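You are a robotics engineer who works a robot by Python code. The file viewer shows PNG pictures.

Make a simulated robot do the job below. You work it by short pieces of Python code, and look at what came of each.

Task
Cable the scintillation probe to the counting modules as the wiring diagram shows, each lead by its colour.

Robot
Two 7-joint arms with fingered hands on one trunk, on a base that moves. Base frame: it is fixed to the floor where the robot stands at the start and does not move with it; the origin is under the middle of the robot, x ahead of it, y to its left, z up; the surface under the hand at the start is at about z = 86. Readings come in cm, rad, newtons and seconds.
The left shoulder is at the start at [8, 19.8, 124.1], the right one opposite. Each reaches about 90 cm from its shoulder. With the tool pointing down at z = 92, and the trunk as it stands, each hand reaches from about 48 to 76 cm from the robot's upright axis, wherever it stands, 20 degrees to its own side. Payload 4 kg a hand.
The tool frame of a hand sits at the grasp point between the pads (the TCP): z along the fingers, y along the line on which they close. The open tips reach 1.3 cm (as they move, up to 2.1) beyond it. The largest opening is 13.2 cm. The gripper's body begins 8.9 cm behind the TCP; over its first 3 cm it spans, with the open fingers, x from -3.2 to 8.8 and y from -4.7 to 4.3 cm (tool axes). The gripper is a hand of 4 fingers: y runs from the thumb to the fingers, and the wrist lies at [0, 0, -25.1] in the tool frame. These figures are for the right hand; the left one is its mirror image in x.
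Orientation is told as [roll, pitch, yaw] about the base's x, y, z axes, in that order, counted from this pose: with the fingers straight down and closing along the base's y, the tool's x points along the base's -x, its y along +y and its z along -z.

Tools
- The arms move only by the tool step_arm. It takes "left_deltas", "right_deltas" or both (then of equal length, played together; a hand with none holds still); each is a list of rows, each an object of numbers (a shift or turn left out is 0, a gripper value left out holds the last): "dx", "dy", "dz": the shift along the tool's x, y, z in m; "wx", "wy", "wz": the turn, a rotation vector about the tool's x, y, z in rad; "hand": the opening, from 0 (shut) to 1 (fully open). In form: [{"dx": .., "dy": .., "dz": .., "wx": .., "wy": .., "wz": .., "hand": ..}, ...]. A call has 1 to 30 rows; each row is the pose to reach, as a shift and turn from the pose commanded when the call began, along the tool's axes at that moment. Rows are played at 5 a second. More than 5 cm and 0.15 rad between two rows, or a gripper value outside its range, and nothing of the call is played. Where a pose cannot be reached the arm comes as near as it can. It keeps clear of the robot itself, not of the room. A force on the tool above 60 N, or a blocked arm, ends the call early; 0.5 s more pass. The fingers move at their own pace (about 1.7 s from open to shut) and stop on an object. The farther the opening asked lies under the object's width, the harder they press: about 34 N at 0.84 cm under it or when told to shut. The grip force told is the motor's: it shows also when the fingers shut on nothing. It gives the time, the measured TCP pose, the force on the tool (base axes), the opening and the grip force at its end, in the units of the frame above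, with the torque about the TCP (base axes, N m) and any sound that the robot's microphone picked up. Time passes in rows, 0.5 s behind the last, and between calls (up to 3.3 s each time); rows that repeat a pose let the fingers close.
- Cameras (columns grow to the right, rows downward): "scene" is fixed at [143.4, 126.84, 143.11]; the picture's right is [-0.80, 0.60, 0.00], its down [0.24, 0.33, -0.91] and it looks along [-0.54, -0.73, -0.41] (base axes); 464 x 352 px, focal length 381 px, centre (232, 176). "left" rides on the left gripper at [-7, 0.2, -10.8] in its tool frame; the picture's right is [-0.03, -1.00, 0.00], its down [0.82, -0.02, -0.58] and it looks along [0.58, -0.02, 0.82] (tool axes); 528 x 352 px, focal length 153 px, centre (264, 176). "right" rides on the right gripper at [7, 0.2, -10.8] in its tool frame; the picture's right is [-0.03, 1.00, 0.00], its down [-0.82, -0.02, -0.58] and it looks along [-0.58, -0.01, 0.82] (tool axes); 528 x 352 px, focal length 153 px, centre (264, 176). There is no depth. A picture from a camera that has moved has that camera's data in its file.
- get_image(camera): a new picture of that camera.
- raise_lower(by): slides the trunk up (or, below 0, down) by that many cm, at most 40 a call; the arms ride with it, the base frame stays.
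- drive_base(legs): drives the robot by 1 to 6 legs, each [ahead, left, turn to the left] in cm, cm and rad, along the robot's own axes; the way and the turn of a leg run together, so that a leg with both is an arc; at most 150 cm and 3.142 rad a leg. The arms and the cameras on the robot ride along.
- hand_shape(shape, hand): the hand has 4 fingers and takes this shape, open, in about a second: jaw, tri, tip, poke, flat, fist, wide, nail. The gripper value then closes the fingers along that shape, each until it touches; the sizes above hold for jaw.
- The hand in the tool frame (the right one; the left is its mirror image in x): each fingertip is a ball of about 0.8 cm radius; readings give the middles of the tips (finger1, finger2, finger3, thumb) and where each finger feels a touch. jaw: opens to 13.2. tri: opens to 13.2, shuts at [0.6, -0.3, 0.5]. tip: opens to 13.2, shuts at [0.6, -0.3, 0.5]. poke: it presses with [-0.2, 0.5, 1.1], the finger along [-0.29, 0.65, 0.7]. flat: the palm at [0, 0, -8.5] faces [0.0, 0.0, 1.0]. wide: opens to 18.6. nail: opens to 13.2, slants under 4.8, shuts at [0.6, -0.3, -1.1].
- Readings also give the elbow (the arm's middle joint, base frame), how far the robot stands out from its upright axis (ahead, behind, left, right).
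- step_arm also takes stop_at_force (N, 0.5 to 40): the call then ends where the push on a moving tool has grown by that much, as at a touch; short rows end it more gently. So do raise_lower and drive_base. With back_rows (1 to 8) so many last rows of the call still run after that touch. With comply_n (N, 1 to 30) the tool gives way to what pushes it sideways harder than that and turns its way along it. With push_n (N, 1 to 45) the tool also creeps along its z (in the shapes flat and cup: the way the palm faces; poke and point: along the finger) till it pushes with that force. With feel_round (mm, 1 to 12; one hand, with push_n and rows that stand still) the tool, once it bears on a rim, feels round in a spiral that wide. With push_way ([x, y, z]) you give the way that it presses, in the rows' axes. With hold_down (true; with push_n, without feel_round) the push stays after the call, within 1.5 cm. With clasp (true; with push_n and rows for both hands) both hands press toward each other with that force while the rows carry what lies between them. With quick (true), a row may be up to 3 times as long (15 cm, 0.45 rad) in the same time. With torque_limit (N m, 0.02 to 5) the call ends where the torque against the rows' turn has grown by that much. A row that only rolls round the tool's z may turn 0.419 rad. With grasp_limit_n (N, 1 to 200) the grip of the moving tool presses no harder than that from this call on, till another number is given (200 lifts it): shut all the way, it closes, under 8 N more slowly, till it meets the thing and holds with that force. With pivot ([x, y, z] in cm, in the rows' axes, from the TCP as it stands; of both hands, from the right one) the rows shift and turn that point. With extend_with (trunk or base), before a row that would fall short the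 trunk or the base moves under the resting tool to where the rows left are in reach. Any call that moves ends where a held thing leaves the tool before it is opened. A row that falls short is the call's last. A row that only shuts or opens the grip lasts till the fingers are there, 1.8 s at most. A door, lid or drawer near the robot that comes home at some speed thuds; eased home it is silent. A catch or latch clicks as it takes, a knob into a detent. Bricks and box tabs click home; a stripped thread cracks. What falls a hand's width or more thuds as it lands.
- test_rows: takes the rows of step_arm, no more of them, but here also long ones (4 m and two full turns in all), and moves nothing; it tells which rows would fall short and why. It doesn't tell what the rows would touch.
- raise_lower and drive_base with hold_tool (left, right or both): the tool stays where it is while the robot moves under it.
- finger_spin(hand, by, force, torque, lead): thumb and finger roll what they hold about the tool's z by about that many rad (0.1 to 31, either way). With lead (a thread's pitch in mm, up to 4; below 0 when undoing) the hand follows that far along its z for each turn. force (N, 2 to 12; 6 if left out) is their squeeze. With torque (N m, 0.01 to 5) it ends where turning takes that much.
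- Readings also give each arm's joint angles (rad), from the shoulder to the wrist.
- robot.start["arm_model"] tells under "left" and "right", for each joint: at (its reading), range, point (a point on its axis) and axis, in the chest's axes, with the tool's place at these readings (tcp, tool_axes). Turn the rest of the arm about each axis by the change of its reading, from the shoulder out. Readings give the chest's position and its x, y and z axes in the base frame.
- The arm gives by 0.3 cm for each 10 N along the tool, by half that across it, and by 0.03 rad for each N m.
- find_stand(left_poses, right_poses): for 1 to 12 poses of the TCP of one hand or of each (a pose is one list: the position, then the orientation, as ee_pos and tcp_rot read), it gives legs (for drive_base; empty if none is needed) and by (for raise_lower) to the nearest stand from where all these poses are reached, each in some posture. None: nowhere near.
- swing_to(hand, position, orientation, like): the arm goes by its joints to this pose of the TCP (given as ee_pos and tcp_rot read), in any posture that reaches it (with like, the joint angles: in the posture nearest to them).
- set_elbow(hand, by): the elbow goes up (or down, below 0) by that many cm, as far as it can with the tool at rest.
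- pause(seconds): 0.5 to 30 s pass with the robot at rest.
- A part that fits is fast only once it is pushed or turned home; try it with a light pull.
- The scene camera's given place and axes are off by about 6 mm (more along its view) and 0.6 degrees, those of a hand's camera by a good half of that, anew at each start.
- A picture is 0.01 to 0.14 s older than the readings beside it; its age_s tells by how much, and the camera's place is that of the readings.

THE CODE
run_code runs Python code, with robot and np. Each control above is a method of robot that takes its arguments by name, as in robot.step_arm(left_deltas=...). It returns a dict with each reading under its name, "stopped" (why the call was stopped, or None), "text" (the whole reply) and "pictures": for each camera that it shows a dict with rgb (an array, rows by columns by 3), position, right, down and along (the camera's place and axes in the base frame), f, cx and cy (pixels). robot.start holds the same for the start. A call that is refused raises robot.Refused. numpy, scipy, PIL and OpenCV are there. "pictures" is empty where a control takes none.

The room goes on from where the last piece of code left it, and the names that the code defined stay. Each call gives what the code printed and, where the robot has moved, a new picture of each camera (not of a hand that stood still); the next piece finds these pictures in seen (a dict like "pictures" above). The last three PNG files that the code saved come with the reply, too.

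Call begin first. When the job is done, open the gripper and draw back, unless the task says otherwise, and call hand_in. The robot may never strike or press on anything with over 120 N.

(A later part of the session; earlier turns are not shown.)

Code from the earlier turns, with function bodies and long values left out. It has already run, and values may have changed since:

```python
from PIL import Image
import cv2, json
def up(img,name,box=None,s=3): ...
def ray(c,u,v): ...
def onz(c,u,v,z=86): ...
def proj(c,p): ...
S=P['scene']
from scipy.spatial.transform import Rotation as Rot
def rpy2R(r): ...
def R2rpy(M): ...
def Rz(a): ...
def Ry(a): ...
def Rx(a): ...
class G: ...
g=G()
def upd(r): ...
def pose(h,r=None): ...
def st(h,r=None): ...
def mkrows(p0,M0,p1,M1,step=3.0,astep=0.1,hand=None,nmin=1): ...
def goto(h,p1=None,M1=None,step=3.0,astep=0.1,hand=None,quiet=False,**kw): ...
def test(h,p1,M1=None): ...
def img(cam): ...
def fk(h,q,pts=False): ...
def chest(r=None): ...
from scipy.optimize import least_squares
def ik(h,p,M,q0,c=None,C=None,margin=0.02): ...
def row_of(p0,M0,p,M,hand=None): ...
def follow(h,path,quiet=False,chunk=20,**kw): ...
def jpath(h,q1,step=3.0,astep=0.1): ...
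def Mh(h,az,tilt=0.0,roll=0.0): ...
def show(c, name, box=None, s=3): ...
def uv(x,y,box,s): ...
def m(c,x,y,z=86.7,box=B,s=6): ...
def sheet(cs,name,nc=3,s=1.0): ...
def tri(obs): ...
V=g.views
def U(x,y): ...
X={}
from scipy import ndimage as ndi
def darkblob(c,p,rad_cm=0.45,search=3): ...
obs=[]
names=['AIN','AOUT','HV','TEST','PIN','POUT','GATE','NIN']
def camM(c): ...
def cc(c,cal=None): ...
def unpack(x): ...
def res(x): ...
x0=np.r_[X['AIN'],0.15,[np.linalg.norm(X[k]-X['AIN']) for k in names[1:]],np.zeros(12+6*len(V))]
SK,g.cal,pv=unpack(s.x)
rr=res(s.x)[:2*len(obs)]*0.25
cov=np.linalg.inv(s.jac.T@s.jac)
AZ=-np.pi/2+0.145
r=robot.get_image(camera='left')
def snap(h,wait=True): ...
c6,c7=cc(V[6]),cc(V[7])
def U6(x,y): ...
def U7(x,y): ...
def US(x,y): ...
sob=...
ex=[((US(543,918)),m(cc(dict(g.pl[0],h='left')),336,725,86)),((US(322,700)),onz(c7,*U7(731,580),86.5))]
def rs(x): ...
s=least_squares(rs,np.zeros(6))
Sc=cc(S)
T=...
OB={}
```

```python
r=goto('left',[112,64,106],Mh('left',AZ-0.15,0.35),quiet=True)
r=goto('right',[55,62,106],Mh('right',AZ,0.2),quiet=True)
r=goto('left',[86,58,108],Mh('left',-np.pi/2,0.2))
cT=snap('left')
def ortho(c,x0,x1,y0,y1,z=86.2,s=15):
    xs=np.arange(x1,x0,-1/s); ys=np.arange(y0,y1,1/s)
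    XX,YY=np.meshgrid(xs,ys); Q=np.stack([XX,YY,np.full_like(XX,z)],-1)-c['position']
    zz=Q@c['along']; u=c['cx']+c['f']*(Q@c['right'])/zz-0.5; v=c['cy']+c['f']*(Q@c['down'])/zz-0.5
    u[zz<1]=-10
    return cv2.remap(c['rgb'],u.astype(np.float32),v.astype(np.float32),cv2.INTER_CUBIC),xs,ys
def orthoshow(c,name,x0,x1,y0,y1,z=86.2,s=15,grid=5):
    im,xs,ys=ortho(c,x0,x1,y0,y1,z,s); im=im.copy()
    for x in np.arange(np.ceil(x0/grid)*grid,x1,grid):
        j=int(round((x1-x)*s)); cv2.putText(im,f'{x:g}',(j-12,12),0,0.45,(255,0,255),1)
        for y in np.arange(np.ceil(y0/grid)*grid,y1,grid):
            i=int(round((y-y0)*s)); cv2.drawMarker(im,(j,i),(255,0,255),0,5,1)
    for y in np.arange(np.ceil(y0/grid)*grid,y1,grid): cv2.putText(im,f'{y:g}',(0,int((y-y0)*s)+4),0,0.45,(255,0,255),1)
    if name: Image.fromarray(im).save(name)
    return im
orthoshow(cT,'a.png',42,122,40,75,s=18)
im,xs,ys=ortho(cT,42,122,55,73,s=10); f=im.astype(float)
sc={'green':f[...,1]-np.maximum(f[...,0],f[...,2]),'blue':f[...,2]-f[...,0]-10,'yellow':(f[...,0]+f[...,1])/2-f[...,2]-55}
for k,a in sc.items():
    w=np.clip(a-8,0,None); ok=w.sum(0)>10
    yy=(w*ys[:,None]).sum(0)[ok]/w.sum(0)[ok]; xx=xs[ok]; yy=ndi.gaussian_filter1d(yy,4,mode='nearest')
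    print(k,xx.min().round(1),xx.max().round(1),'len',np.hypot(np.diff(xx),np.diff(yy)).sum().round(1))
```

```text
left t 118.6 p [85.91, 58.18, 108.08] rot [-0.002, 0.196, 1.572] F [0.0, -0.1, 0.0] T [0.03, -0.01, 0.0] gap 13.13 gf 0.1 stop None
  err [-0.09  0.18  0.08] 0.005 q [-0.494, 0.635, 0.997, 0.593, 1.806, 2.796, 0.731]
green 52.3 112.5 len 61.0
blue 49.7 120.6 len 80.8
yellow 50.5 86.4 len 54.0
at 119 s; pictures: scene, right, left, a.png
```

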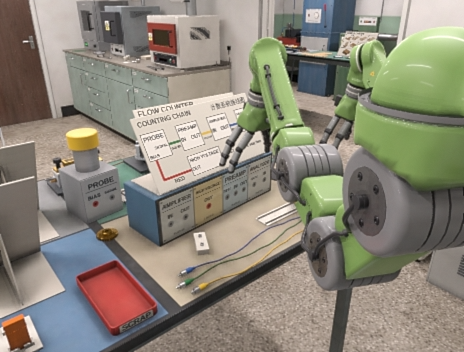

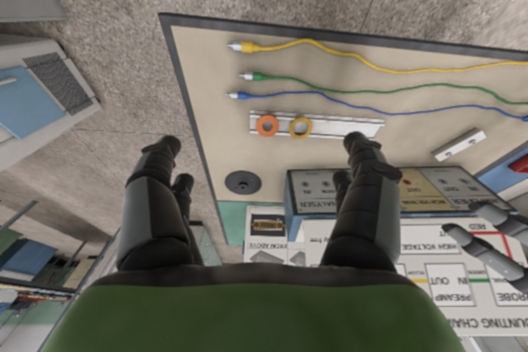

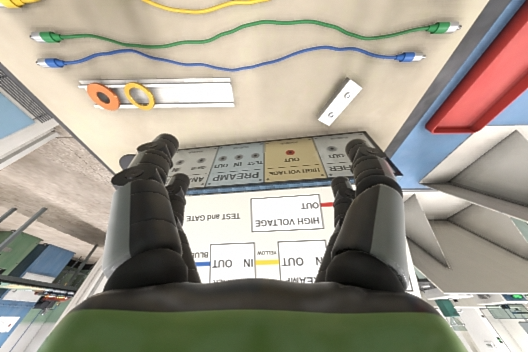

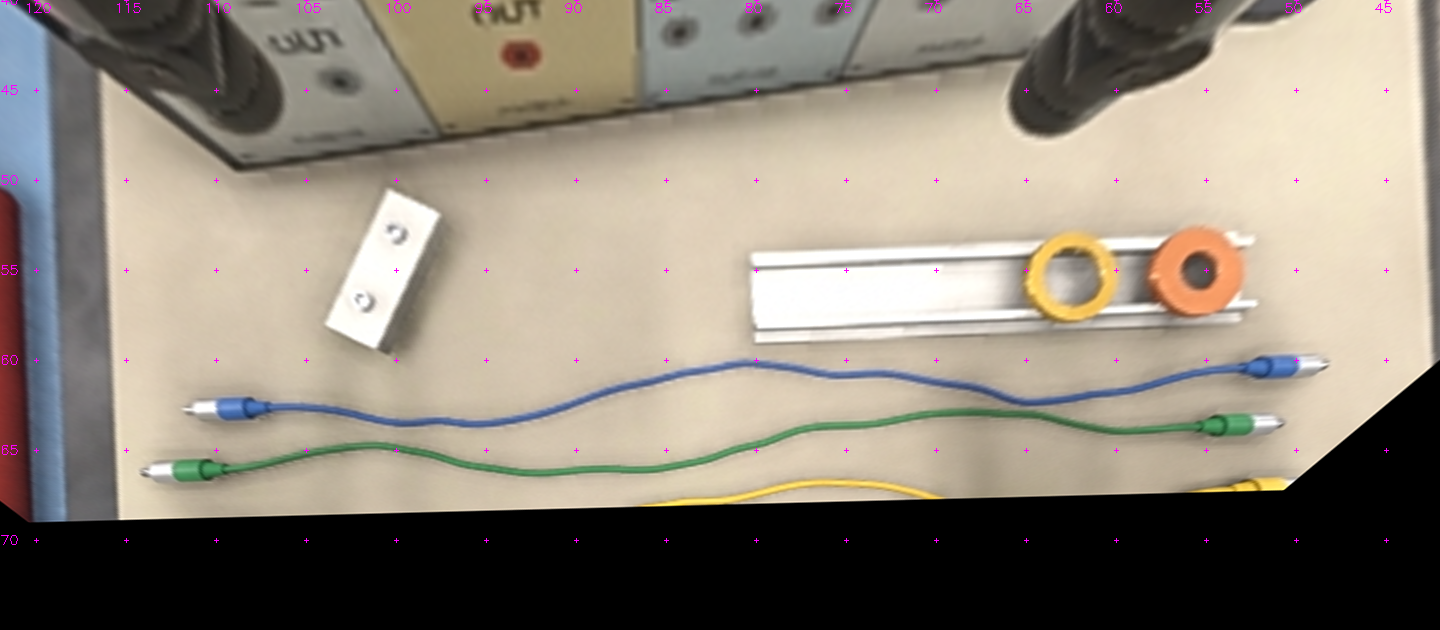

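```python
def settle(t=0.5): return upd(robot.pause(seconds=t))
def fine(h,p,M=None,tol=0.05,n=3,quiet=False,**kw):
    for i in range(n):
        settle(); p0,M0=pose(h); M1=M0 if M is None else M
        if np.linalg.norm(p0-p)<tol and np.linalg.norm(Rot.from_matrix(M0.T@M1).as_rotvec())<0.004: break
        r=goto(h,p,M1,quiet=True,**kw)
        if r['stopped']: print('STOP',r['stopped']); break
    else: settle()
    if not quiet: st(h); print('  err',(pose(h)[0]-p).round(2),'q',g.last[h+'_joint angles'])
def fw(h): return np.array([1.,0,0]) if h=='left' else np.array([-1.,0,0])
def grip(h,hv,n=4,**kw):
    r=upd(robot.step_arm(**{h+'_deltas':[{'hand':float(hv)}]*n},**kw)); st(h); print('  tips',r[h+'_fingertips'],[l for l in r['text'].split('\n') if 'touch' in l or 'sound' in l]); return r
for z in (87.3,92,100,108):
    print(z,[np.round(a,2) for a in ik('left',[108.8,66.2,z],Mh('left',0.04),g.last['left_joint angles'])],[np.round(a,2) for a in ik('right',[55.9,64,z],Mh('right',np.pi+0.04),g.last['right_joint angles'])])
r=goto('left',[106,65,102],Mh('left',-1.0,0.1),quiet=True)
r=goto('left',[108.8,66.2,95],Mh('left',0.04),hand=0.16)
fine('left',np.array([108.8,66.2,91.5]),Mh('left',0.04))
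c=snap('left'); show(c,'a.png',(184,110,344,260),8)
orthoshow(c,'b.png',104,118,60,73,z=86.65,s=70,grid=1)
```

```text
87.3 [array([-0.04,  0.06,  0.82,  1.18,  1.87,  2.84,  1.9 ]), np.float64(0.0)] [array([0.33, 0.12, 0.84, 1.05, 1.99, 2.7 , 1.67]), np.float64(0.0)]
92 [array([-0.04, -0.04,  1.21,  0.89,  1.87,  2.84,  1.9 ]), np.float64(0.0)] [array([0.33, 0.09, 1.09, 0.88, 1.86, 2.84, 1.54]), np.float64(0.0)]
100 [array([-0.04, -0.01,  1.64,  0.43,  1.87,  2.84,  1.9 ]), np.float64(0.28)] [array([0.33, 0.11, 1.53, 0.41, 1.86, 2.84, 1.54]), np.float64(0.0)]
108 [array([-0.04,  0.36,  1.64,  0.05,  1.87,  2.84,  1.9 ]), np.float64(3.8)] [array([0.33, 0.38, 1.64, 0.05, 1.86, 2.84, 1.54]), np.float64(1.91)]
left t 123.9 p [108.86, 66.09, 95.09] rot [-0.002, 0.003, -3.096] F [0.1, 0.9, -0.1] T [-0.01, 0.04, -0.01] gap 2.12 gf 0.0 stop None
  err [ 0.06 -0.11  0.09] 0.007 q [-0.051, -0.056, 1.4, 0.721, 1.824, 2.882, 1.871]
left t 127.6 p [108.81, 66.13, 91.51] rot [-0.001, 0.001, -3.1] F [-0.2, 1.1, -0.6] T [-0.01, -0.02, 0.02] gap 2.09 gf 0.1 stop None
  err [ 0.01 -0.07  0.01] q [-0.051, -0.056, 1.213, 0.894, 1.892, 2.813, 1.936]
at 128 s; pictures: scene, left, a.png, b.png
```

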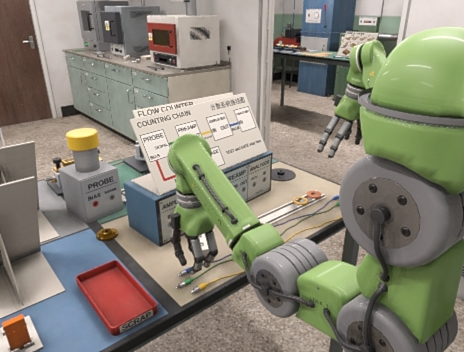

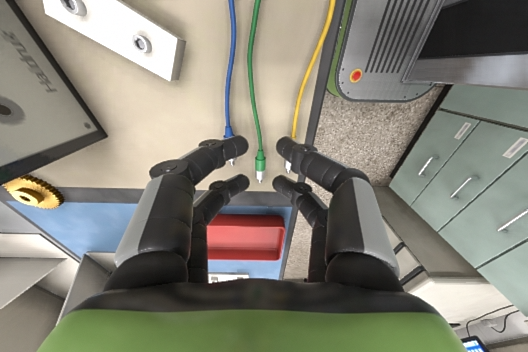

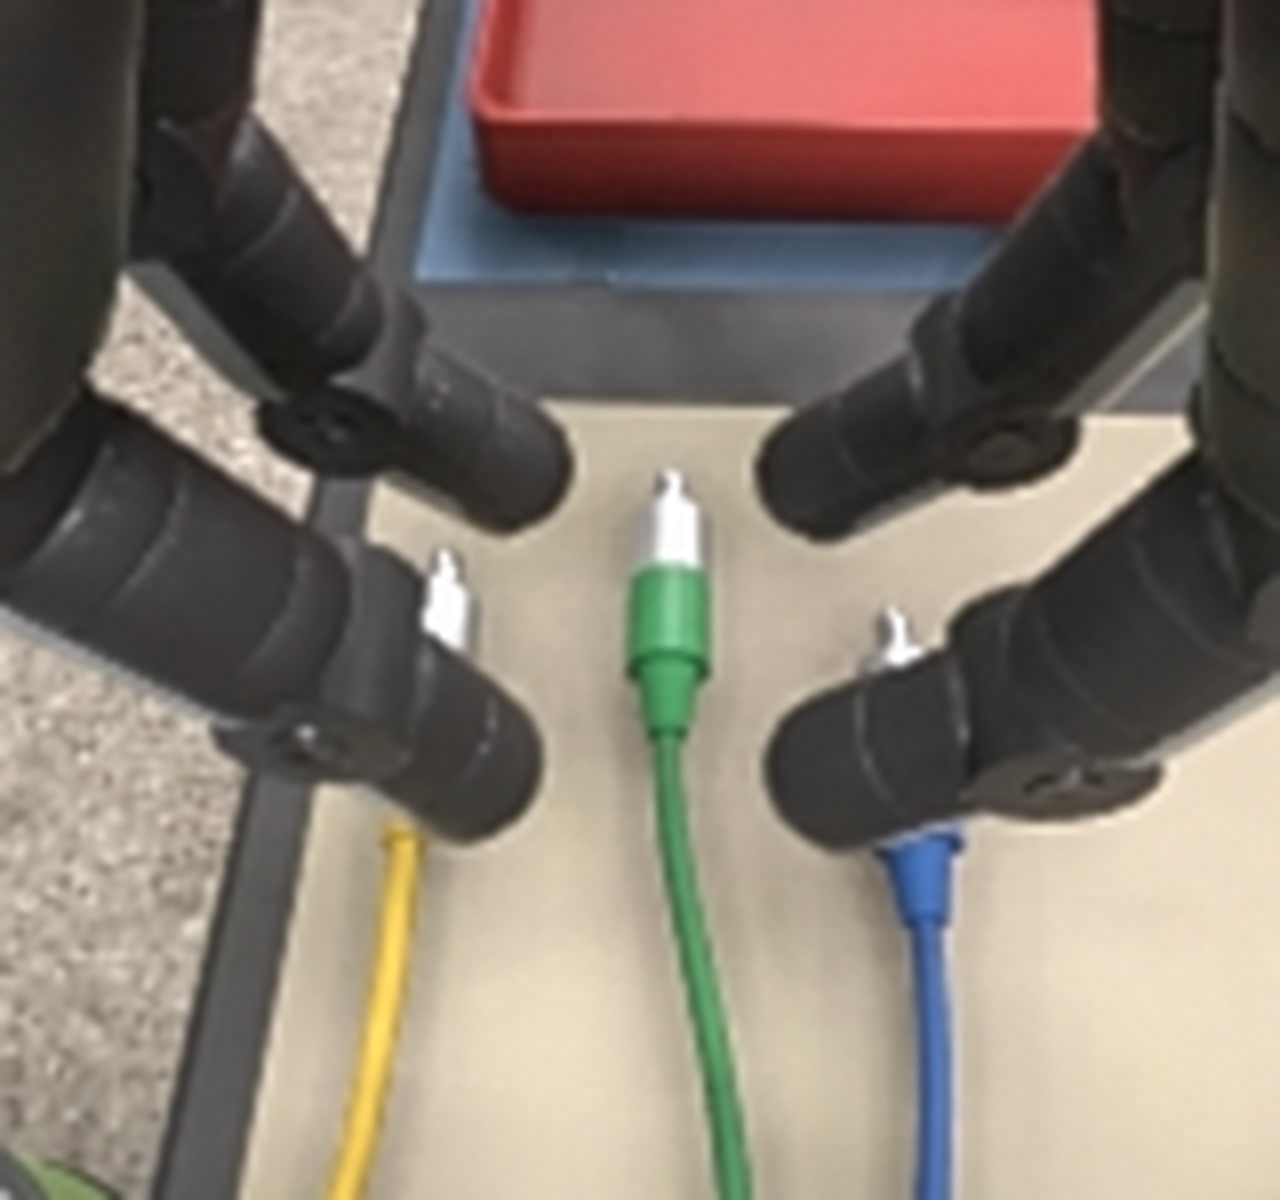

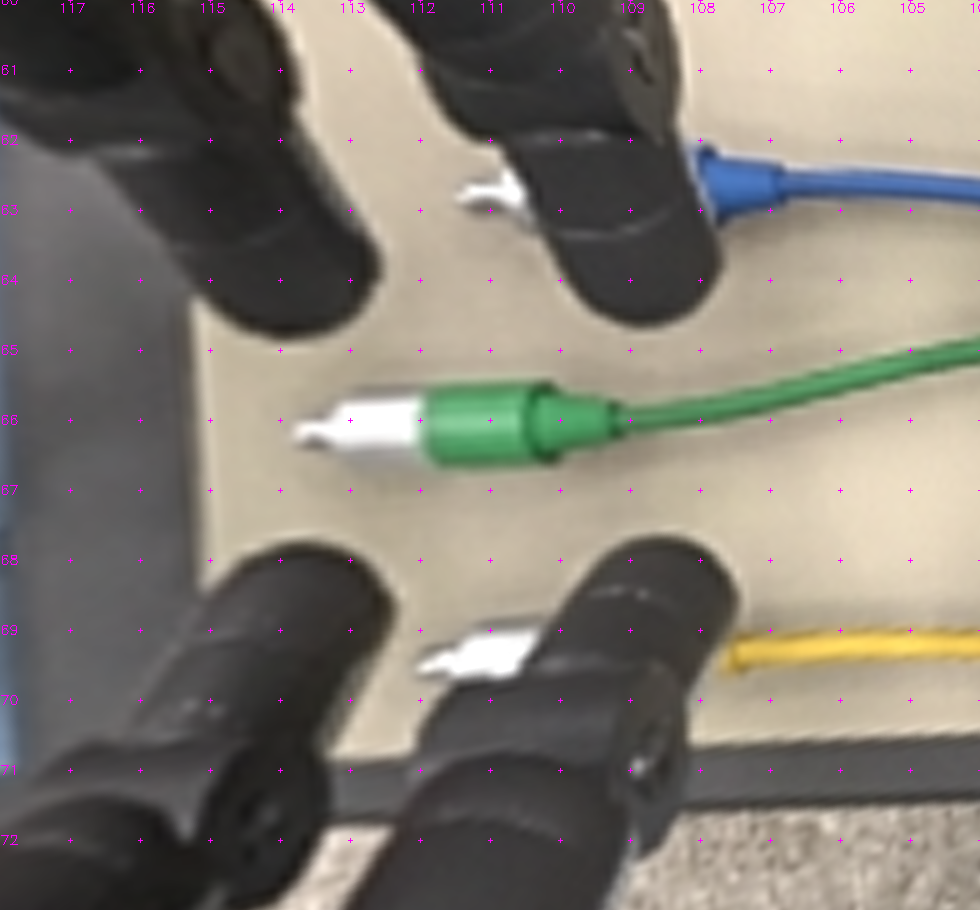

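```python
def overlay(c,name,box,s,circles=(),segs=()):
    im=Image.fromarray(np.rot90(c['rgb'],2).copy()).crop(box); im=np.array(im.resize((int(im.width*s),int(im.height*s)),Image.LANCZOS))
    def px(p):
        u,v=proj(c,p); return ((528-u-box[0])*s-0.5,(352-v-box[1])*s-0.5)
    def ip(p): a,b=px(p); return (int(round(a*16)),int(round(b*16)))
    for p,rad,col in circles:
        d=np.dot(np.array(p)-c['position'],c['along']); cv2.circle(im,ip(p),int(rad*c['f']/d*s*16),col,1,cv2.LINE_AA,4)
    for pts_,col in segs:
        for a,b in zip(pts_[:-1],pts_[1:]): cv2.line(im,ip(a),ip(b),col,1,cv2.LINE_AA,4)
    if name: Image.fromarray(im).save(name)
    return im
def tipsw(h,r=None):
    r=r or g.last; p,M=pose(h,r); return [p+M@np.array(t) for t in r[h+'_fingertips']]
def ring(cen,ax,rad,n=24):
    a=np.cross(ax,[0,0,1.]); a/=np.linalg.norm(a); b=np.cross(a,ax)
    return [cen+rad*(a*np.cos(t)+b*np.sin(t)) for t in np.linspace(0,2*np.pi,n+1)]
def plugsegs(tip,ax,pin=0.95,col=(255,0,255)):
    tip=np.array(tip,float); ax=np.array(ax,float)/np.linalg.norm(ax); f=tip-pin*ax
    return [(ring(f,ax,0.6),col),(ring(f-1.25*ax,ax,0.6),col),(ring(f-2.75*ax,ax,0.6),col),(ring(f-3.75*ax,ax,0.28),col),([tip,f],col)]
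Mg=Mh('left',0.045); ax=np.array([np.cos(.045),np.sin(.045),0]); tipG=np.array([113.8,66.17,86.6])
pg=tipG-4.9*ax; 
r=grip('left',0.145)
fine('left',np.r_[pg[:2],88.2],Mg)
r=goto('left',np.r_[pg[:2],86.9],Mg,step=0.1,stop_at_force=3); print(r['text'])
c=snap('left'); st('left')
overlay(c,'a.png',(184,110,344,260),8,[(p,0.8,(0,255,255)) for p in tipsw('left')],plugsegs(tipG,ax));
```

```text
left t 129.1 p [108.81, 66.13, 91.51] rot [-0.001, 0.001, -3.1] F [0.2, 0.9, 0.7] T [0.02, 0.0, 0.0] gap 1.95 gf 0.0 stop None
  tips [[-1.74, 1.6, 0.54], [1.74, 1.72, 0.49], [1.76, -1.81, 0.44], [-1.73, -1.8, 0.53]] []
left t 133.3 p [108.96, 65.93, 88.35] rot [0.003, 0.002, -3.093] F [-0.3, -0.1, -0.1] T [0.0, 0.0, 0.01] gap 1.95 gf 0.1 stop None
  err [ 0.06 -0.02  0.15] q [-0.049, -0.016, 1.028, 1.016, 1.967, 2.726, 2.018]
left t 136.5 p [108.9, 65.88, 87.48] rot [0.003, 0.002, -3.093] F [-0.6, -0.3, 0.1] T [0.01, 0.01, 0.01] gap 1.9 gf 0.1 stop stopped in row 13 (left hand): the force on the tool changed by as much as was asked; the commanded pose now lies on the row's line, as far along as the tool got
  err [-0.   -0.07  0.58] 0.005 q [-0.049, -0.007, 0.981, 1.044, 1.991, 2.698, 2.042]
time: 136.5
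left_ee_pos: [108.9, 65.88, 87.48]
left_tcp_rot: [0.003, 0.002, -3.093]
left_contact_force: [-0.6, -0.3, 0.1]
left_wrist_torque: [0.01, 0.01, 0.01]
left_finger_gap: 1.9
left_grasp_force: 0.1
left_shape: jaw
left_fingertips: [[-1.74, 1.6, 0.54], [1.74, 1.72, 0.49], [1.76, -1.81, 0.44], [-1.84, -1.71, 0.47]]
left_joint angles: [-0.049, -0.007, 0.981, 1.044, 1.991, 2.698, 2.042]
left_elbow: [108.72, 95.26, 102.96]
right_ee_pos: [55.17, 62.13, 106.07]
right_tcp_rot: [0.0, -0.201, -1.433]
right_contact_force: [0.8, 0.6, -0.3]
right_wrist_torque: [-0.05, 0.02, 0.0]
right_finger_gap: 13.22
right_grasp_force: 0.0
right_shape: jaw
right_fingertips: [[1.92, 7.47, 0.52], [-1.78, 7.42, 0.47], [-1.74, -7.37, 0.46], [1.8, -7.38, 0.53]]
right_joint angles: [0.391, 0.106, 1.609, 0.501, 2.039, 2.765, -0.061]
right_elbow: [63.47, 92.31, 115.53]
left joints allow a turn about the tool's z of: [5.411, -1.047]
trunk travel left (down, up): [-67.0, 17.0]
robot x, y, heading: [88.64, 118.11, -1.526]
stands out: [59.0, 27.5, 27.5, 44.7]
chest position: [88.7, 117.96, 126.03]
chest axes: [[0.0479, -0.9988, -0.0026], [0.9988, 0.0479, 0.0005], [-0.0004, -0.0026, 1.0]]
stopped in row 13 (left hand): the force on the tool changed by as much as was asked; the commanded pose now lies on the row's line, as far along as the tool got
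left t 137.0 p [108.91, 65.87, 87.42] rot [0.003, 0.002, -3.093] F [0.1, -0.3, 0.1] T [0.0, 0.07, 0.02] gap 1.93 gf 0.0 stop None
at 137 s; pictures: scene, left, a.png
```

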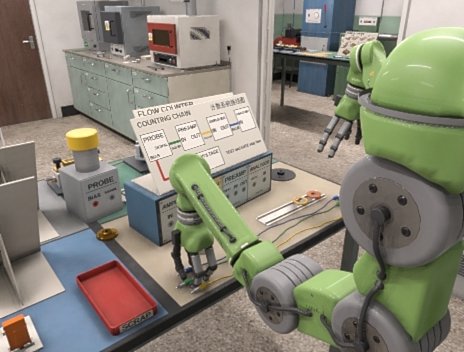

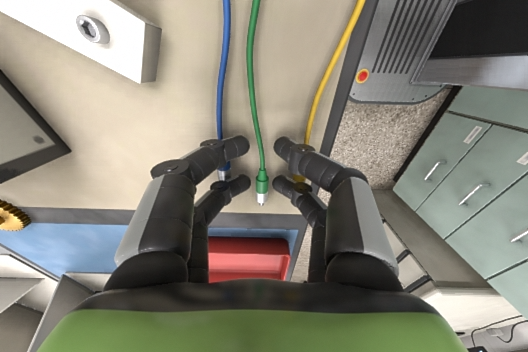

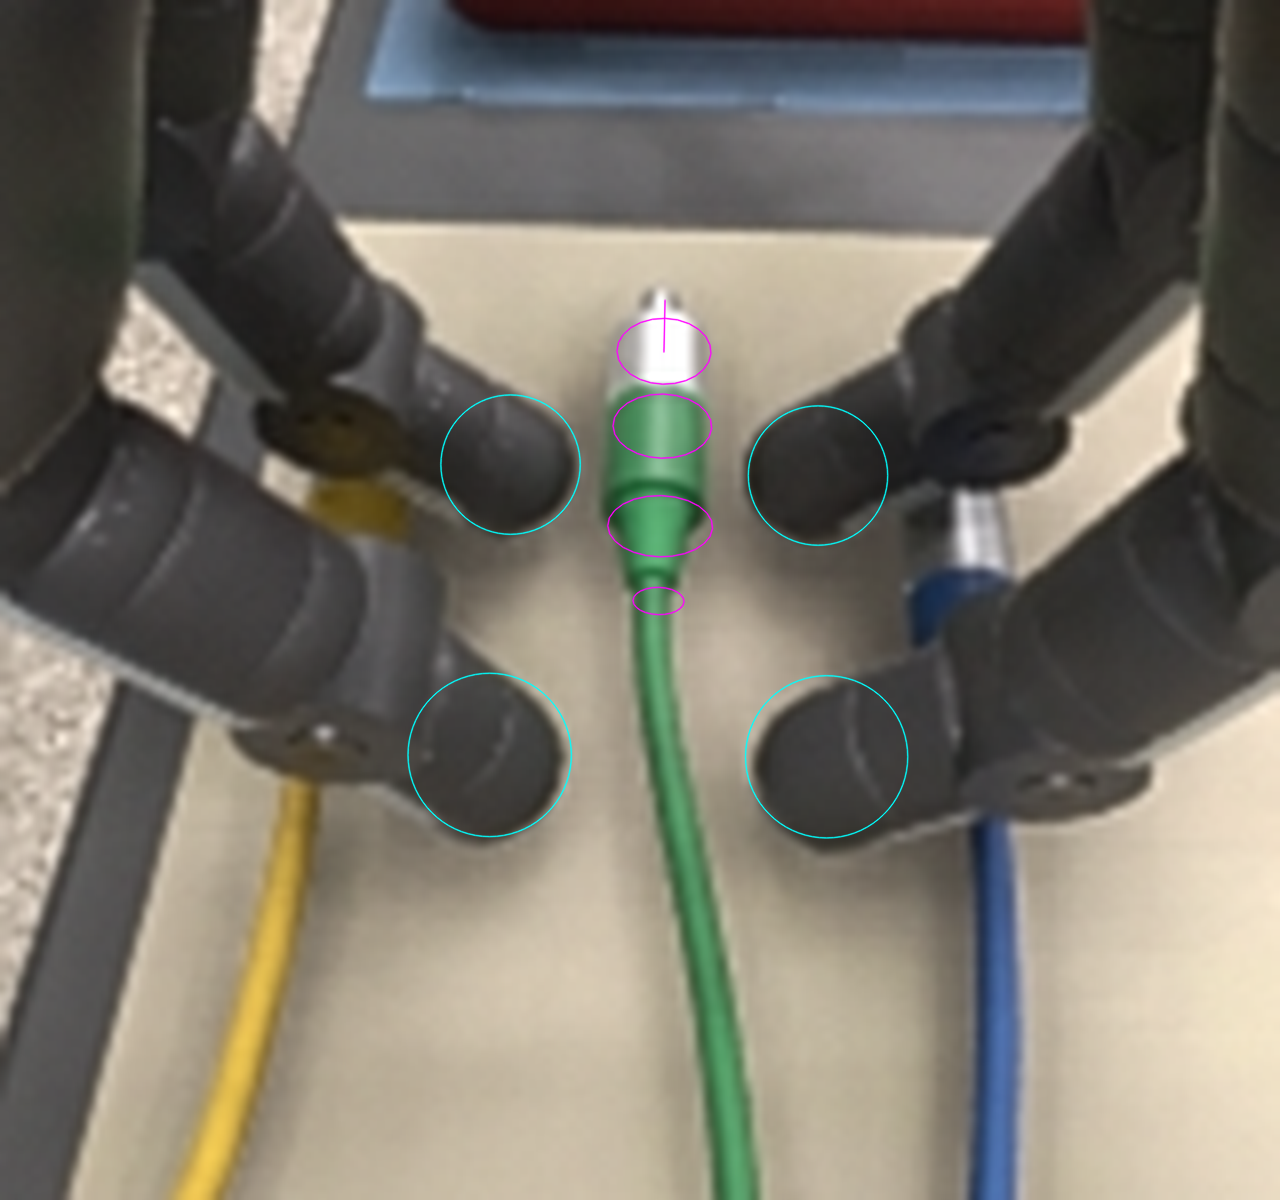

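```python
def nudge(h,d,n=2,hold=3,show_=True,**kw):
    p0,M0=pose(h); rows=mkrows(p0,M0,p0+np.array(d,float),M0,nmin=n); rows+= [dict(rows[-1]) for _ in range(hold)]
    r=upd(robot.step_arm(**{h+'_deltas':rows},**kw))
    if show_: print(h,r[h+'_ee_pos'],r[h+'_tcp_rot'],'meanF',r.get(h+'_mean force'),'T',r[h+'_wrist_torque'],'gap',r[h+'_finger_gap'],r['stopped'] or '',[l for l in r['text'].split('\n') if 'touch' in l or 'sound' in l or 'heard' in l])
    return r
nudge('left',[0.15,0.12,0],hold=4)
for i in range(3):
    r=nudge('left',[0,0,-0.07],hold=5)
    if r['left_mean force'][2]>1.0: break
r=grip('left',0.0,n=6,grasp_limit_n=12); print(r['text'])
c=snap('left')
overlay(c,'a.png',(184,110,344,260),8,[(p,0.8,(0,255,255)) for p in tipsw('left')],plugsegs(tipG+0.2*ax,ax));
```

```text
left [108.96, 66.09, 87.49] [0.003, 0.002, -3.093] meanF [-0.16, -0.15, -0.24] T [0.0, 0.02, 0.02] gap 1.97  []
left [108.97, 66.06, 87.45] [0.003, 0.002, -3.095] meanF [0.0, 0.56, 1.65] T [0.04, 0.04, -0.01] gap 1.92  ['left_touch: [-, -, -, [-1.83, -2.05, 1.38]]']
left t 141.4 p [109.0, 65.89, 87.54] rot [0.007, 0.003, -3.092] F [0.3, 0.8, 4.7] T [-0.01, -0.01, -0.03] gap 0.0 gf 5.3 stop None
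  tips [[-1.8, 0.63, 0.6], [1.84, 1.06, 0.52], [1.85, -1.14, 0.48], [-1.77, -0.48, 0.72]] ['left_touch: [[-1.81, 0.63, 1.57], [1.8, 0.52, 0.71], [1.81, -0.6, 0.83], -]']
time: 141.4
left_ee_pos: [109.0, 65.89, 87.54]
left_tcp_rot: [0.007, 0.003, -3.092]
left_contact_force: [0.3, 0.8, 4.7]
left_mean force: [-0.14, 1.14, 3.83]
left_wrist_torque: [-0.01, -0.01, -0.03]
left_finger_gap: 0.0
left_grasp_force: 5.3
left_shape: jaw
left_fingertips: [[-1.8, 0.63, 0.6], [1.84, 1.06, 0.52], [1.85, -1.14, 0.48], [-1.77, -0.48, 0.72]]
left_touch: [[-1.81, 0.63, 1.57], [1.8, 0.52, 0.71], [1.81, -0.6, 0.83], -]
left_joint angles: [-0.045, -0.01, 0.984, 1.047, 1.99, 2.7, 2.039]
left_elbow: [108.77, 95.39, 102.76]
right_ee_pos: [55.14, 62.17, 106.08]
right_tcp_rot: [0.0, -0.201, -1.433]
right_contact_force: [0.9, -0.1, -0.8]
right_mean force: [0.09, 0.21, -0.07]
right_wrist_torque: [-0.03, -0.04, -0.04]
right_finger_gap: 13.22
right_grasp_force: 0.0
right_shape: jaw
right_fingertips: [[1.92, 7.47, 0.52], [-1.78, 7.42, 0.47], [-1.74, -7.37, 0.46], [1.8, -7.38, 0.53]]
right_joint angles: [0.389, 0.108, 1.607, 0.501, 2.039, 2.765, -0.059]
right_elbow: [63.6, 92.32, 115.21]
left joints allow a turn about the tool's z of: [5.411, -1.047]
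trunk travel left (down, up): [-67.0, 17.0]
robot x, y, heading: [88.64, 118.11, -1.526]
stands out: [58.9, 27.5, 27.5, 44.8]
chest position: [88.74, 117.92, 126.03]
chest axes: [[0.0479, -0.9988, -0.002], [0.9989, 0.0479, 0.0008], [-0.0007, -0.002, 1.0]]
at 142 s; pictures: scene, left, a.png
```

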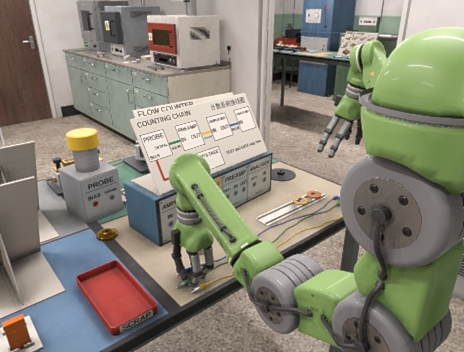

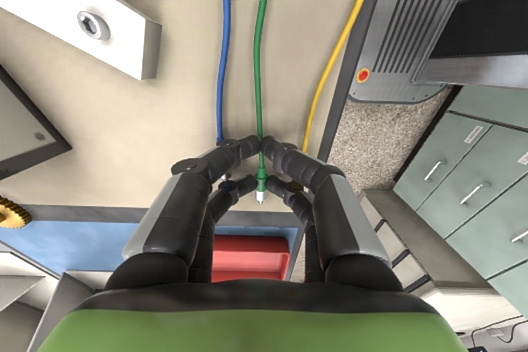

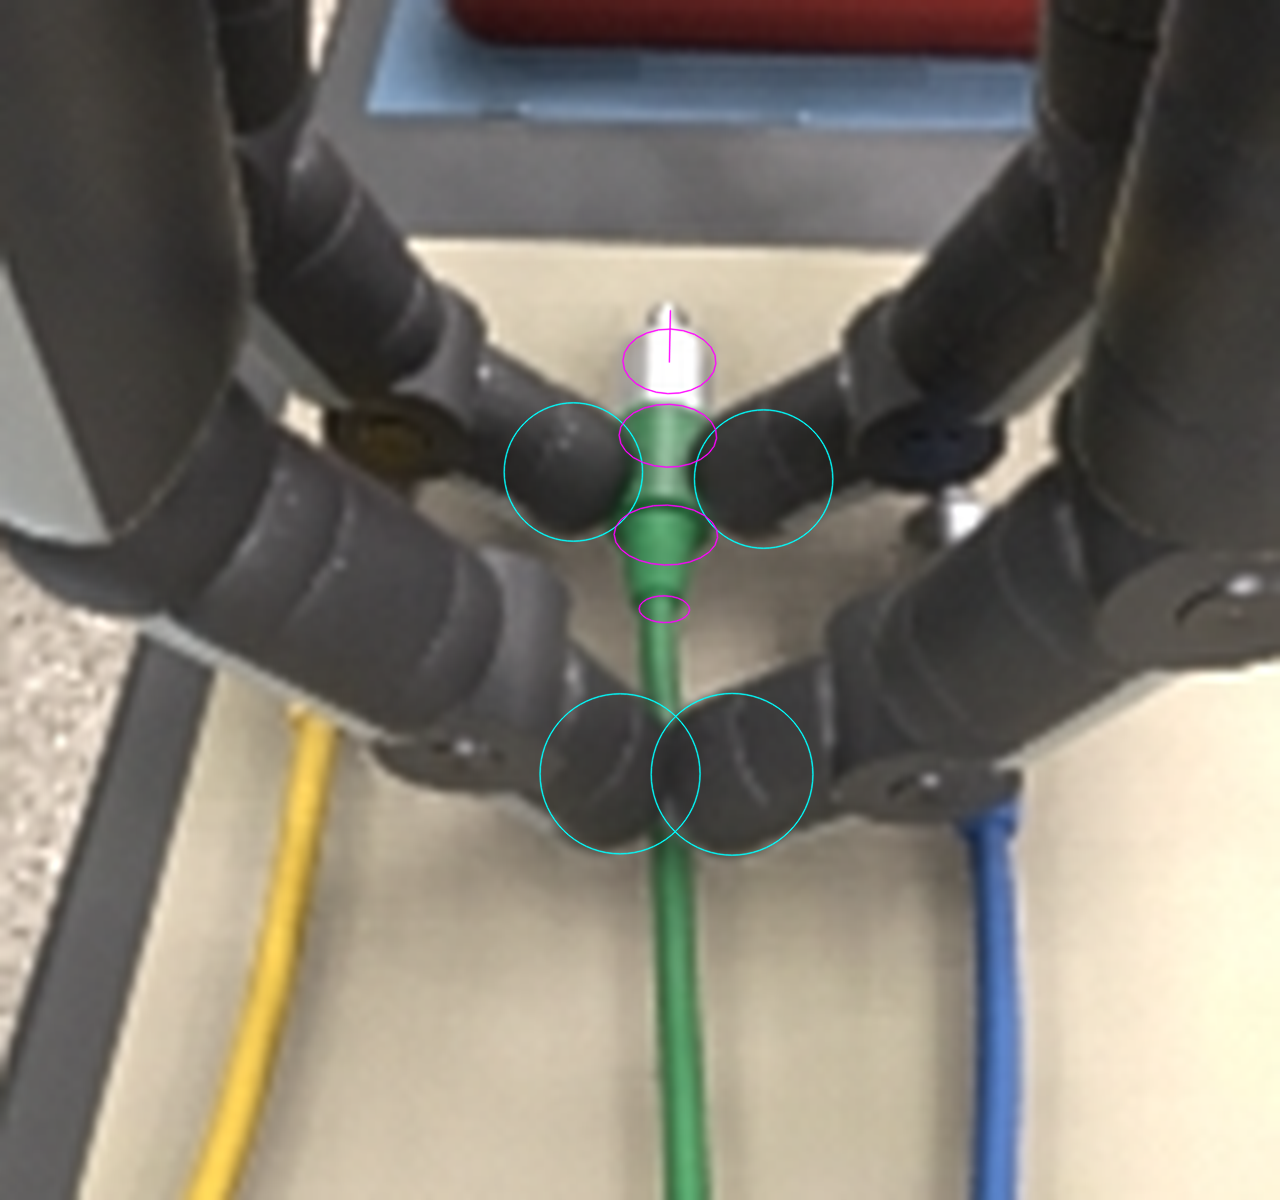

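```python
r=nudge('left',[0,0,0.6],n=3,hold=4); print(r['left_fingertips'],r['left_grasp_force'])
r=nudge('left',[0,0,2.5],n=4,hold=4); print(r['left_fingertips'],r['left_grasp_force'])
c=snap('left'); p,M=pose('left')
overlay(c,'a.png',(184,110,344,260),8,[(q,0.8,(0,255,255)) for q in tipsw('left')],plugsegs(p+M@np.array([5.0,0,0.96]),M[:,0]));
cs=img('scene'); up(cs['rgb'],'b.png',(160,220,240,300),12)
```

```text
left [109.09, 66.03, 88.09] [0.004, 0.005, -3.093] meanF [0.31, 0.08, 2.2] T [0.03, -0.09, 0.01] gap 0.0  ['left_touch: [-, [1.8, 0.53, 1.11], [1.84, -0.53, 1.2], -]']
[[-1.8, 0.63, 0.6], [1.81, 0.76, 0.44], [1.85, -0.84, 0.45], [-1.77, -0.48, 0.72]] 5.1
left [108.95, 65.89, 90.39] [0.004, 0.003, -3.093] meanF [0.43, 0.22, 0.04] T [-0.02, 0.0, -0.01] gap 0.0  []
[[-1.8, 0.63, 0.6], [1.84, 0.5, 0.28], [1.8, -0.49, 0.22], [-1.77, -0.48, 0.72]] 12.2
at 148 s; pictures: scene, left, a.png, b.png
```

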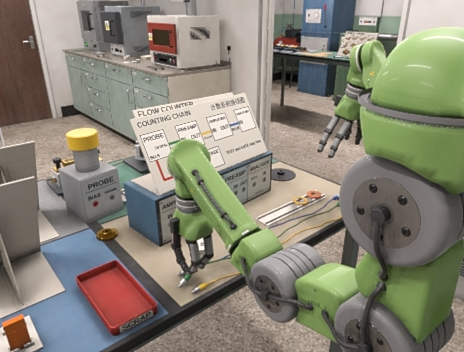

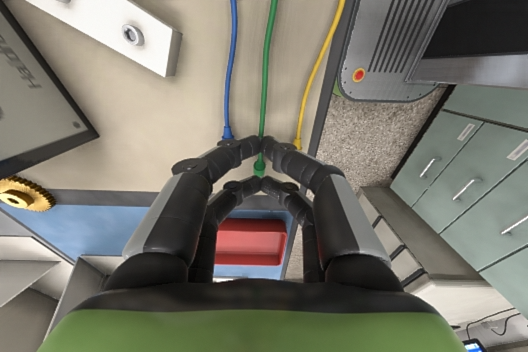

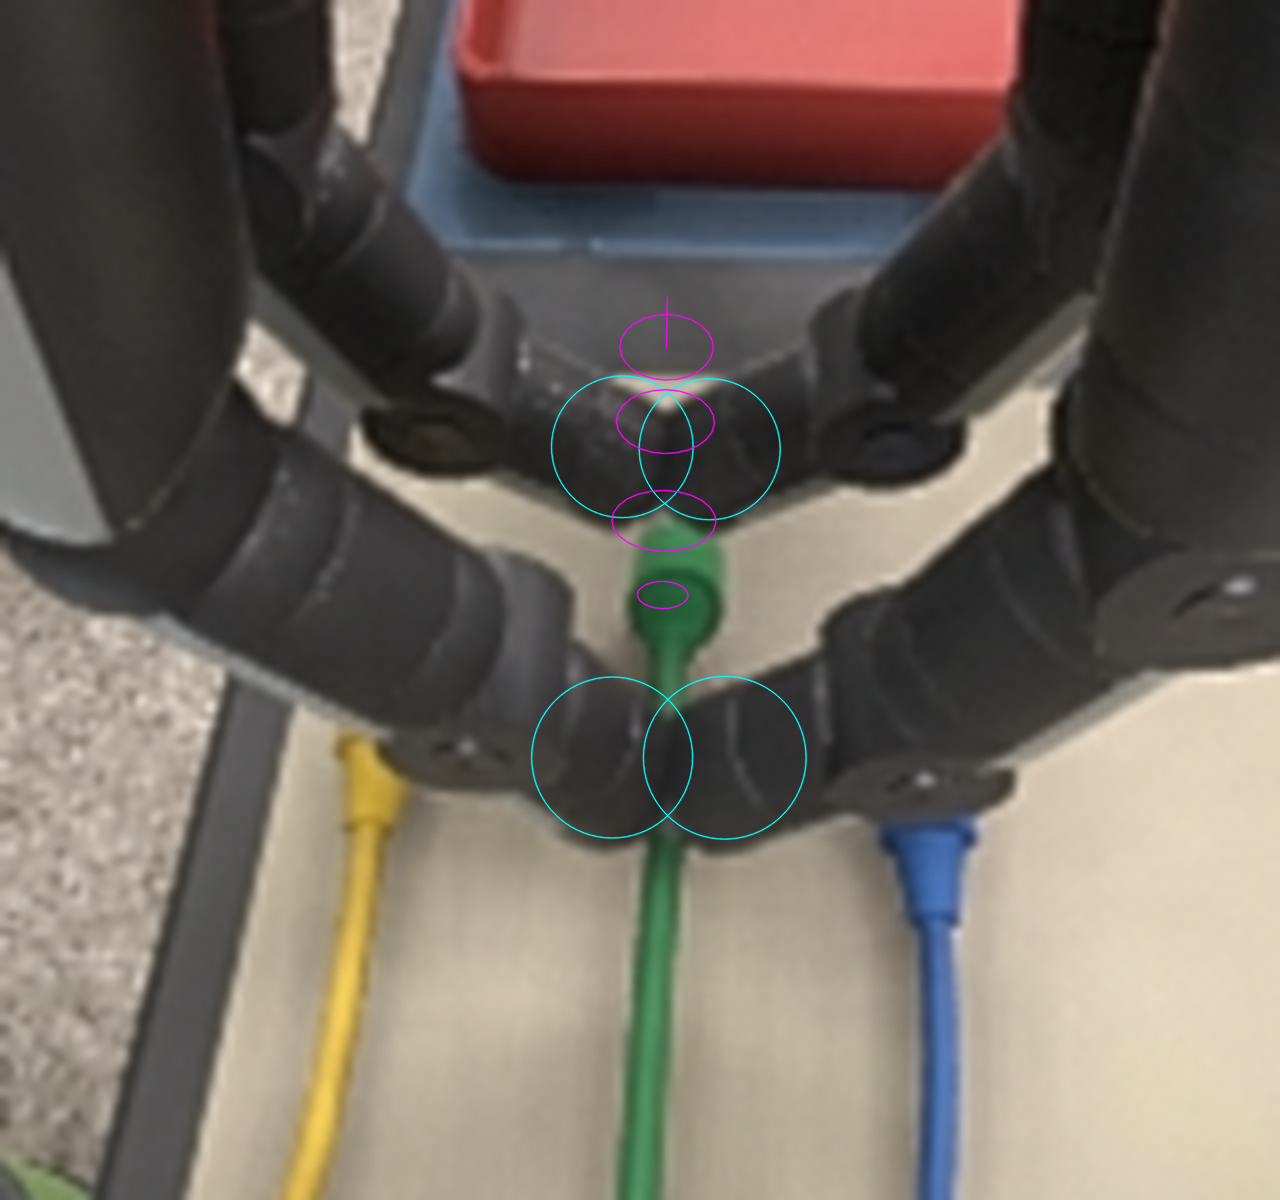

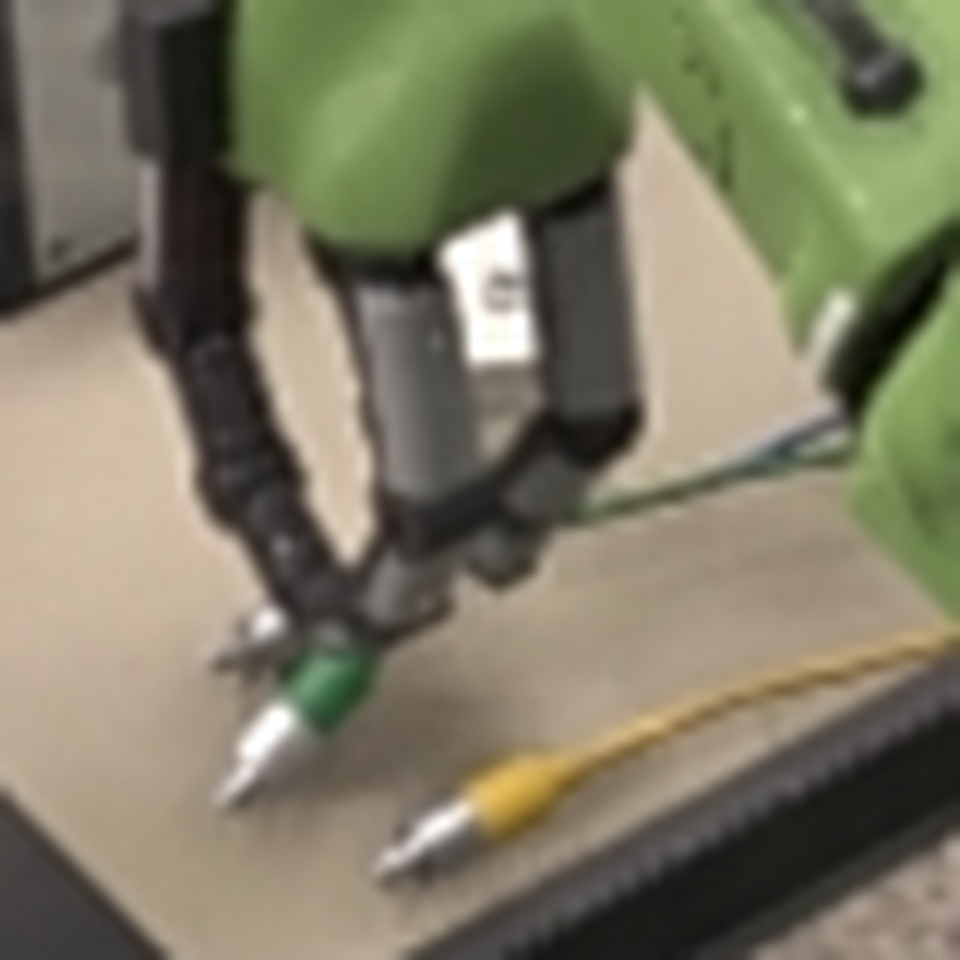

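```python
r=nudge('left',[0,0,-2.75],n=6,hold=3)
r=grip('left',0.145)
r=goto('left',pose('left')[0]+[0,0,9])
def orthoplane(c,o,ex,ey,a0,a1,b0,b1,s=60,grid=1,name=None):
    As=np.arange(a0,a1,1/s); Bs=np.arange(b0,b1,1/s); A,Bm=np.meshgrid(As,Bs)
    Q=np.array(o)+A[...,None]*np.array(ex)+Bm[...,None]*np.array(ey)-c['position']
    zz=Q@c['along']; u=c['cx']+c['f']*(Q@c['right'])/zz-0.5; v=c['cy']+c['f']*(Q@c['down'])/zz-0.5; u[zz<0.5]=-10
    im=cv2.remap(c['rgb'],u.astype(np.float32),v.astype(np.float32),cv2.INTER_CUBIC).copy()
    if grid:
      for a in np.arange(np.ceil(a0/grid)*grid,a1,grid):
        j=int(round((a-a0)*s)); cv2.putText(im,f'{a:g}',(j-8,12),0,0.45,(255,0,255),1)
        for b in np.arange(np.ceil(b0/grid)*grid,b1,grid): cv2.drawMarker(im,(j,int(round((b-b0)*s))),(255,0,255),0,5,1)
      for b in np.arange(np.ceil(b0/grid)*grid,b1,grid): cv2.putText(im,f'{b:g}',(0,int((b-b0)*s)+4),0,0.45,(255,0,255),1)
    if name: Image.fromarray(im).save(name)
    return im
r=upd(robot.hand_shape(shape='nail',hand='right')); r=grip('right',0.16)
# let the left camera look at the right hand along its x axis
r=goto('right',[74,62,104],Mh('right',-0.0,0.0)) if False else None
r=goto('right',[72,63,100],Mh('right',np.pi,0.0))
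r=goto('left',[103,66,101],Mh('left',-np.pi/2,0.3),hand=0.8)
r=goto('left',[90,64,99],Mh('left',-np.pi+0.05,0.3,0.0))
c=snap('left'); p,M=pose('right')
show(c,'a.png',(134,60,394,260),5)
```

```text
left [108.97, 65.96, 88.26] [0.011, 0.009, -3.092] meanF [0.1, -0.95, 9.48] T [0.01, -0.17, -0.03] gap 0.0  []
left t 156.4 p [109.02, 65.74, 88.37] rot [0.011, 0.009, -3.092] F [0.0, 0.4, -0.2] T [-0.01, -0.06, 0.0] gap 1.94 gf 0.0 stop None
  tips [[-1.75, 1.77, 0.53], [1.81, 1.76, 0.52], [1.82, -1.65, 0.49], [-1.77, -1.68, 0.49]] []
left t 158.0 p [109.08, 66.04, 96.91] rot [0.002, 0.004, -3.092] F [-0.4, -0.2, 0.2] T [-0.02, -0.04, 0.0] gap 1.94 gf 0.1 stop None
  err [ 0.06  0.3  -0.46] 0.01 q [-0.045, -0.054, 1.492, 0.634, 1.824, 2.882, 1.871]
right t 161.8 p [55.17, 62.15, 106.08] rot [0.0, -0.201, -1.433] F [-0.3, 0.2, -0.3] T [0.01, 0.0, 0.01] gap 1.93 gf 0.0 stop None
  tips [[1.78, 1.76, -1.16], [-1.76, 1.82, -1.13], [-1.83, -1.81, -1.07], [1.79, -1.9, -1.14]] []
right t 166.1 p [72.04, 62.89, 99.94] rot [0.001, 0.0, 3.141] F [0.0, 0.1, 0.5] T [-0.03, -0.01, 0.03] gap 2.03 gf 0.1 stop None
  err [ 0.04 -0.11 -0.06] 0.001 q [-0.009, 0.058, 1.567, 0.443, 1.827, 2.88, 1.885]
left t 170.1 p [103.03, 65.97, 100.98] rot [0.003, 0.294, 1.569] F [-0.5, 0.4, -0.2] T [0.02, 0.03, 0.02] gap 10.37 gf 0.1 stop None
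  err [ 0.03 -0.03 -0.02] 0.007 q [-0.201, -0.291, 1.639, 0.923, 2.033, 2.602, 0.63]
left t 173.9 p [89.88, 64.11, 99.09] rot [-0.006, 0.301, 0.044] F [-0.5, 0.2, 0.1] T [-0.01, -0.04, 0.01] gap 10.37 gf 0.1 stop None
  err [-0.12  0.11  0.09] 0.007 q [-0.293, 0.148, 1.473, 0.44, 2.435, 2.539, -0.595]
at 174 s; pictures: scene, right, left, a.png
```

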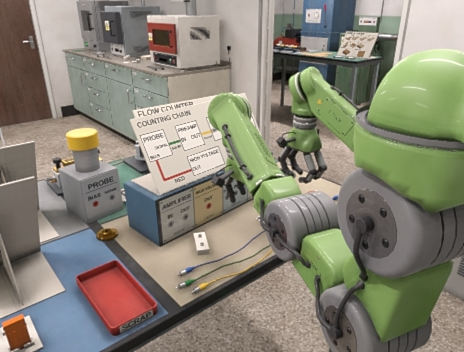

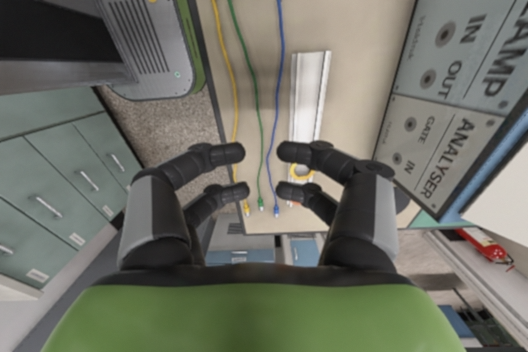

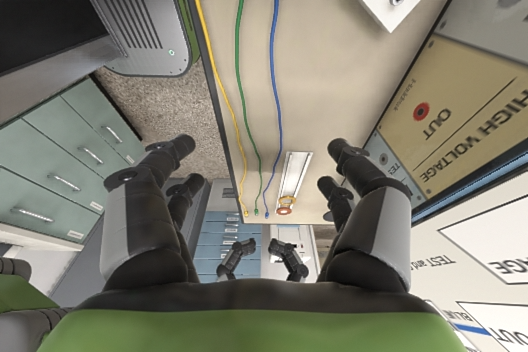

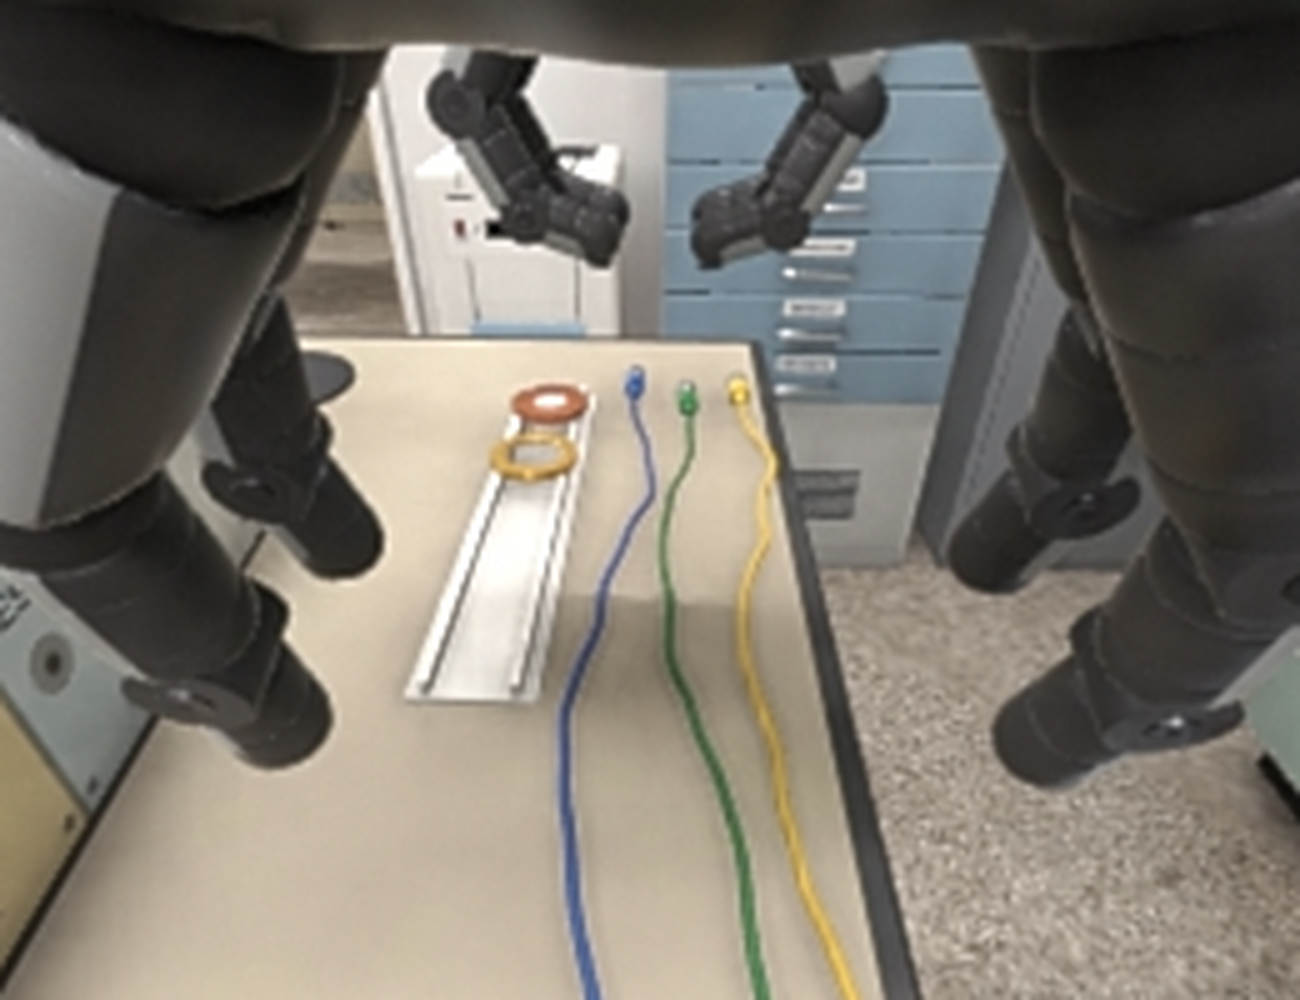

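```python
r=goto('left',[84,64,96],Mh('left',-np.pi+0.05,0.65,0.0))
out=[]
def side(c):
    p,M=pose('right'); return orthoplane(c,p+M[:,0]*2.3,-M[:,1] if (M[:,1]@c['right'])>0 else M[:,1],M[:,2],-8,8,-7,3,s=45)
c=snap('left'); out.append(side(c)); show(c,'b.png',(134,60,394,260),5)
r=grip('right',0.08); c=snap('left'); out.append(side(c))
r=upd(robot.hand_shape(shape='jaw',hand='right')); r=grip('right',0.16); c=snap('left'); out.append(side(c))
r=grip('right',0.08); c=snap('left'); out.append(side(c))
Image.fromarray(np.vstack([np.hstack(out[:2]),np.hstack(out[2:])])).save('a.png')
```

```text
left t 175.9 p [84.03, 63.92, 95.9] rot [-0.004, 0.65, 0.049] F [-0.5, -0.5, -0.9] T [-0.02, 0.02, 0.03] gap 10.37 gf 0.2 stop None
  err [ 0.03 -0.08 -0.1 ] 0.003 q [-0.255, 0.213, 0.857, 1.11, 2.864, 2.447, -0.375]
right t 178.0 p [72.0, 62.94, 99.96] rot [0.003, 0.0, -3.143] F [-0.3, -1.5, 1.1] T [-0.01, 0.02, 0.0] gap 0.89 gf 0.0 stop None
  tips [[1.86, 1.3, -1.08], [-1.77, 1.34, -1.08], [-1.83, -1.31, -1.14], [1.79, -1.32, -1.13]] []
right t 182.4 p [72.0, 62.94, 99.96] rot [0.003, 0.0, -3.143] F [0.1, -0.9, -0.2] T [0.02, 0.0, -0.02] gap 2.07 gf 0.0 stop None
  tips [[1.76, 1.8, 0.53], [-1.8, 1.81, 0.47], [-1.82, -1.85, 0.48], [1.82, -1.82, 0.46]] []
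right t 184.1 p [72.01, 62.94, 99.96] rot [0.003, 0.0, -3.143] F [0.4, -0.4, -0.4] T [0.0, 0.03, 0.01] gap 1.01 gf 0.0 stop None
  tips [[1.77, 1.29, 0.49], [-1.82, 1.31, 0.5], [-1.84, -1.32, 0.52], [1.87, -1.33, 0.46]] []
at 185 s; pictures: scene, right, left, b.png, a.png
```

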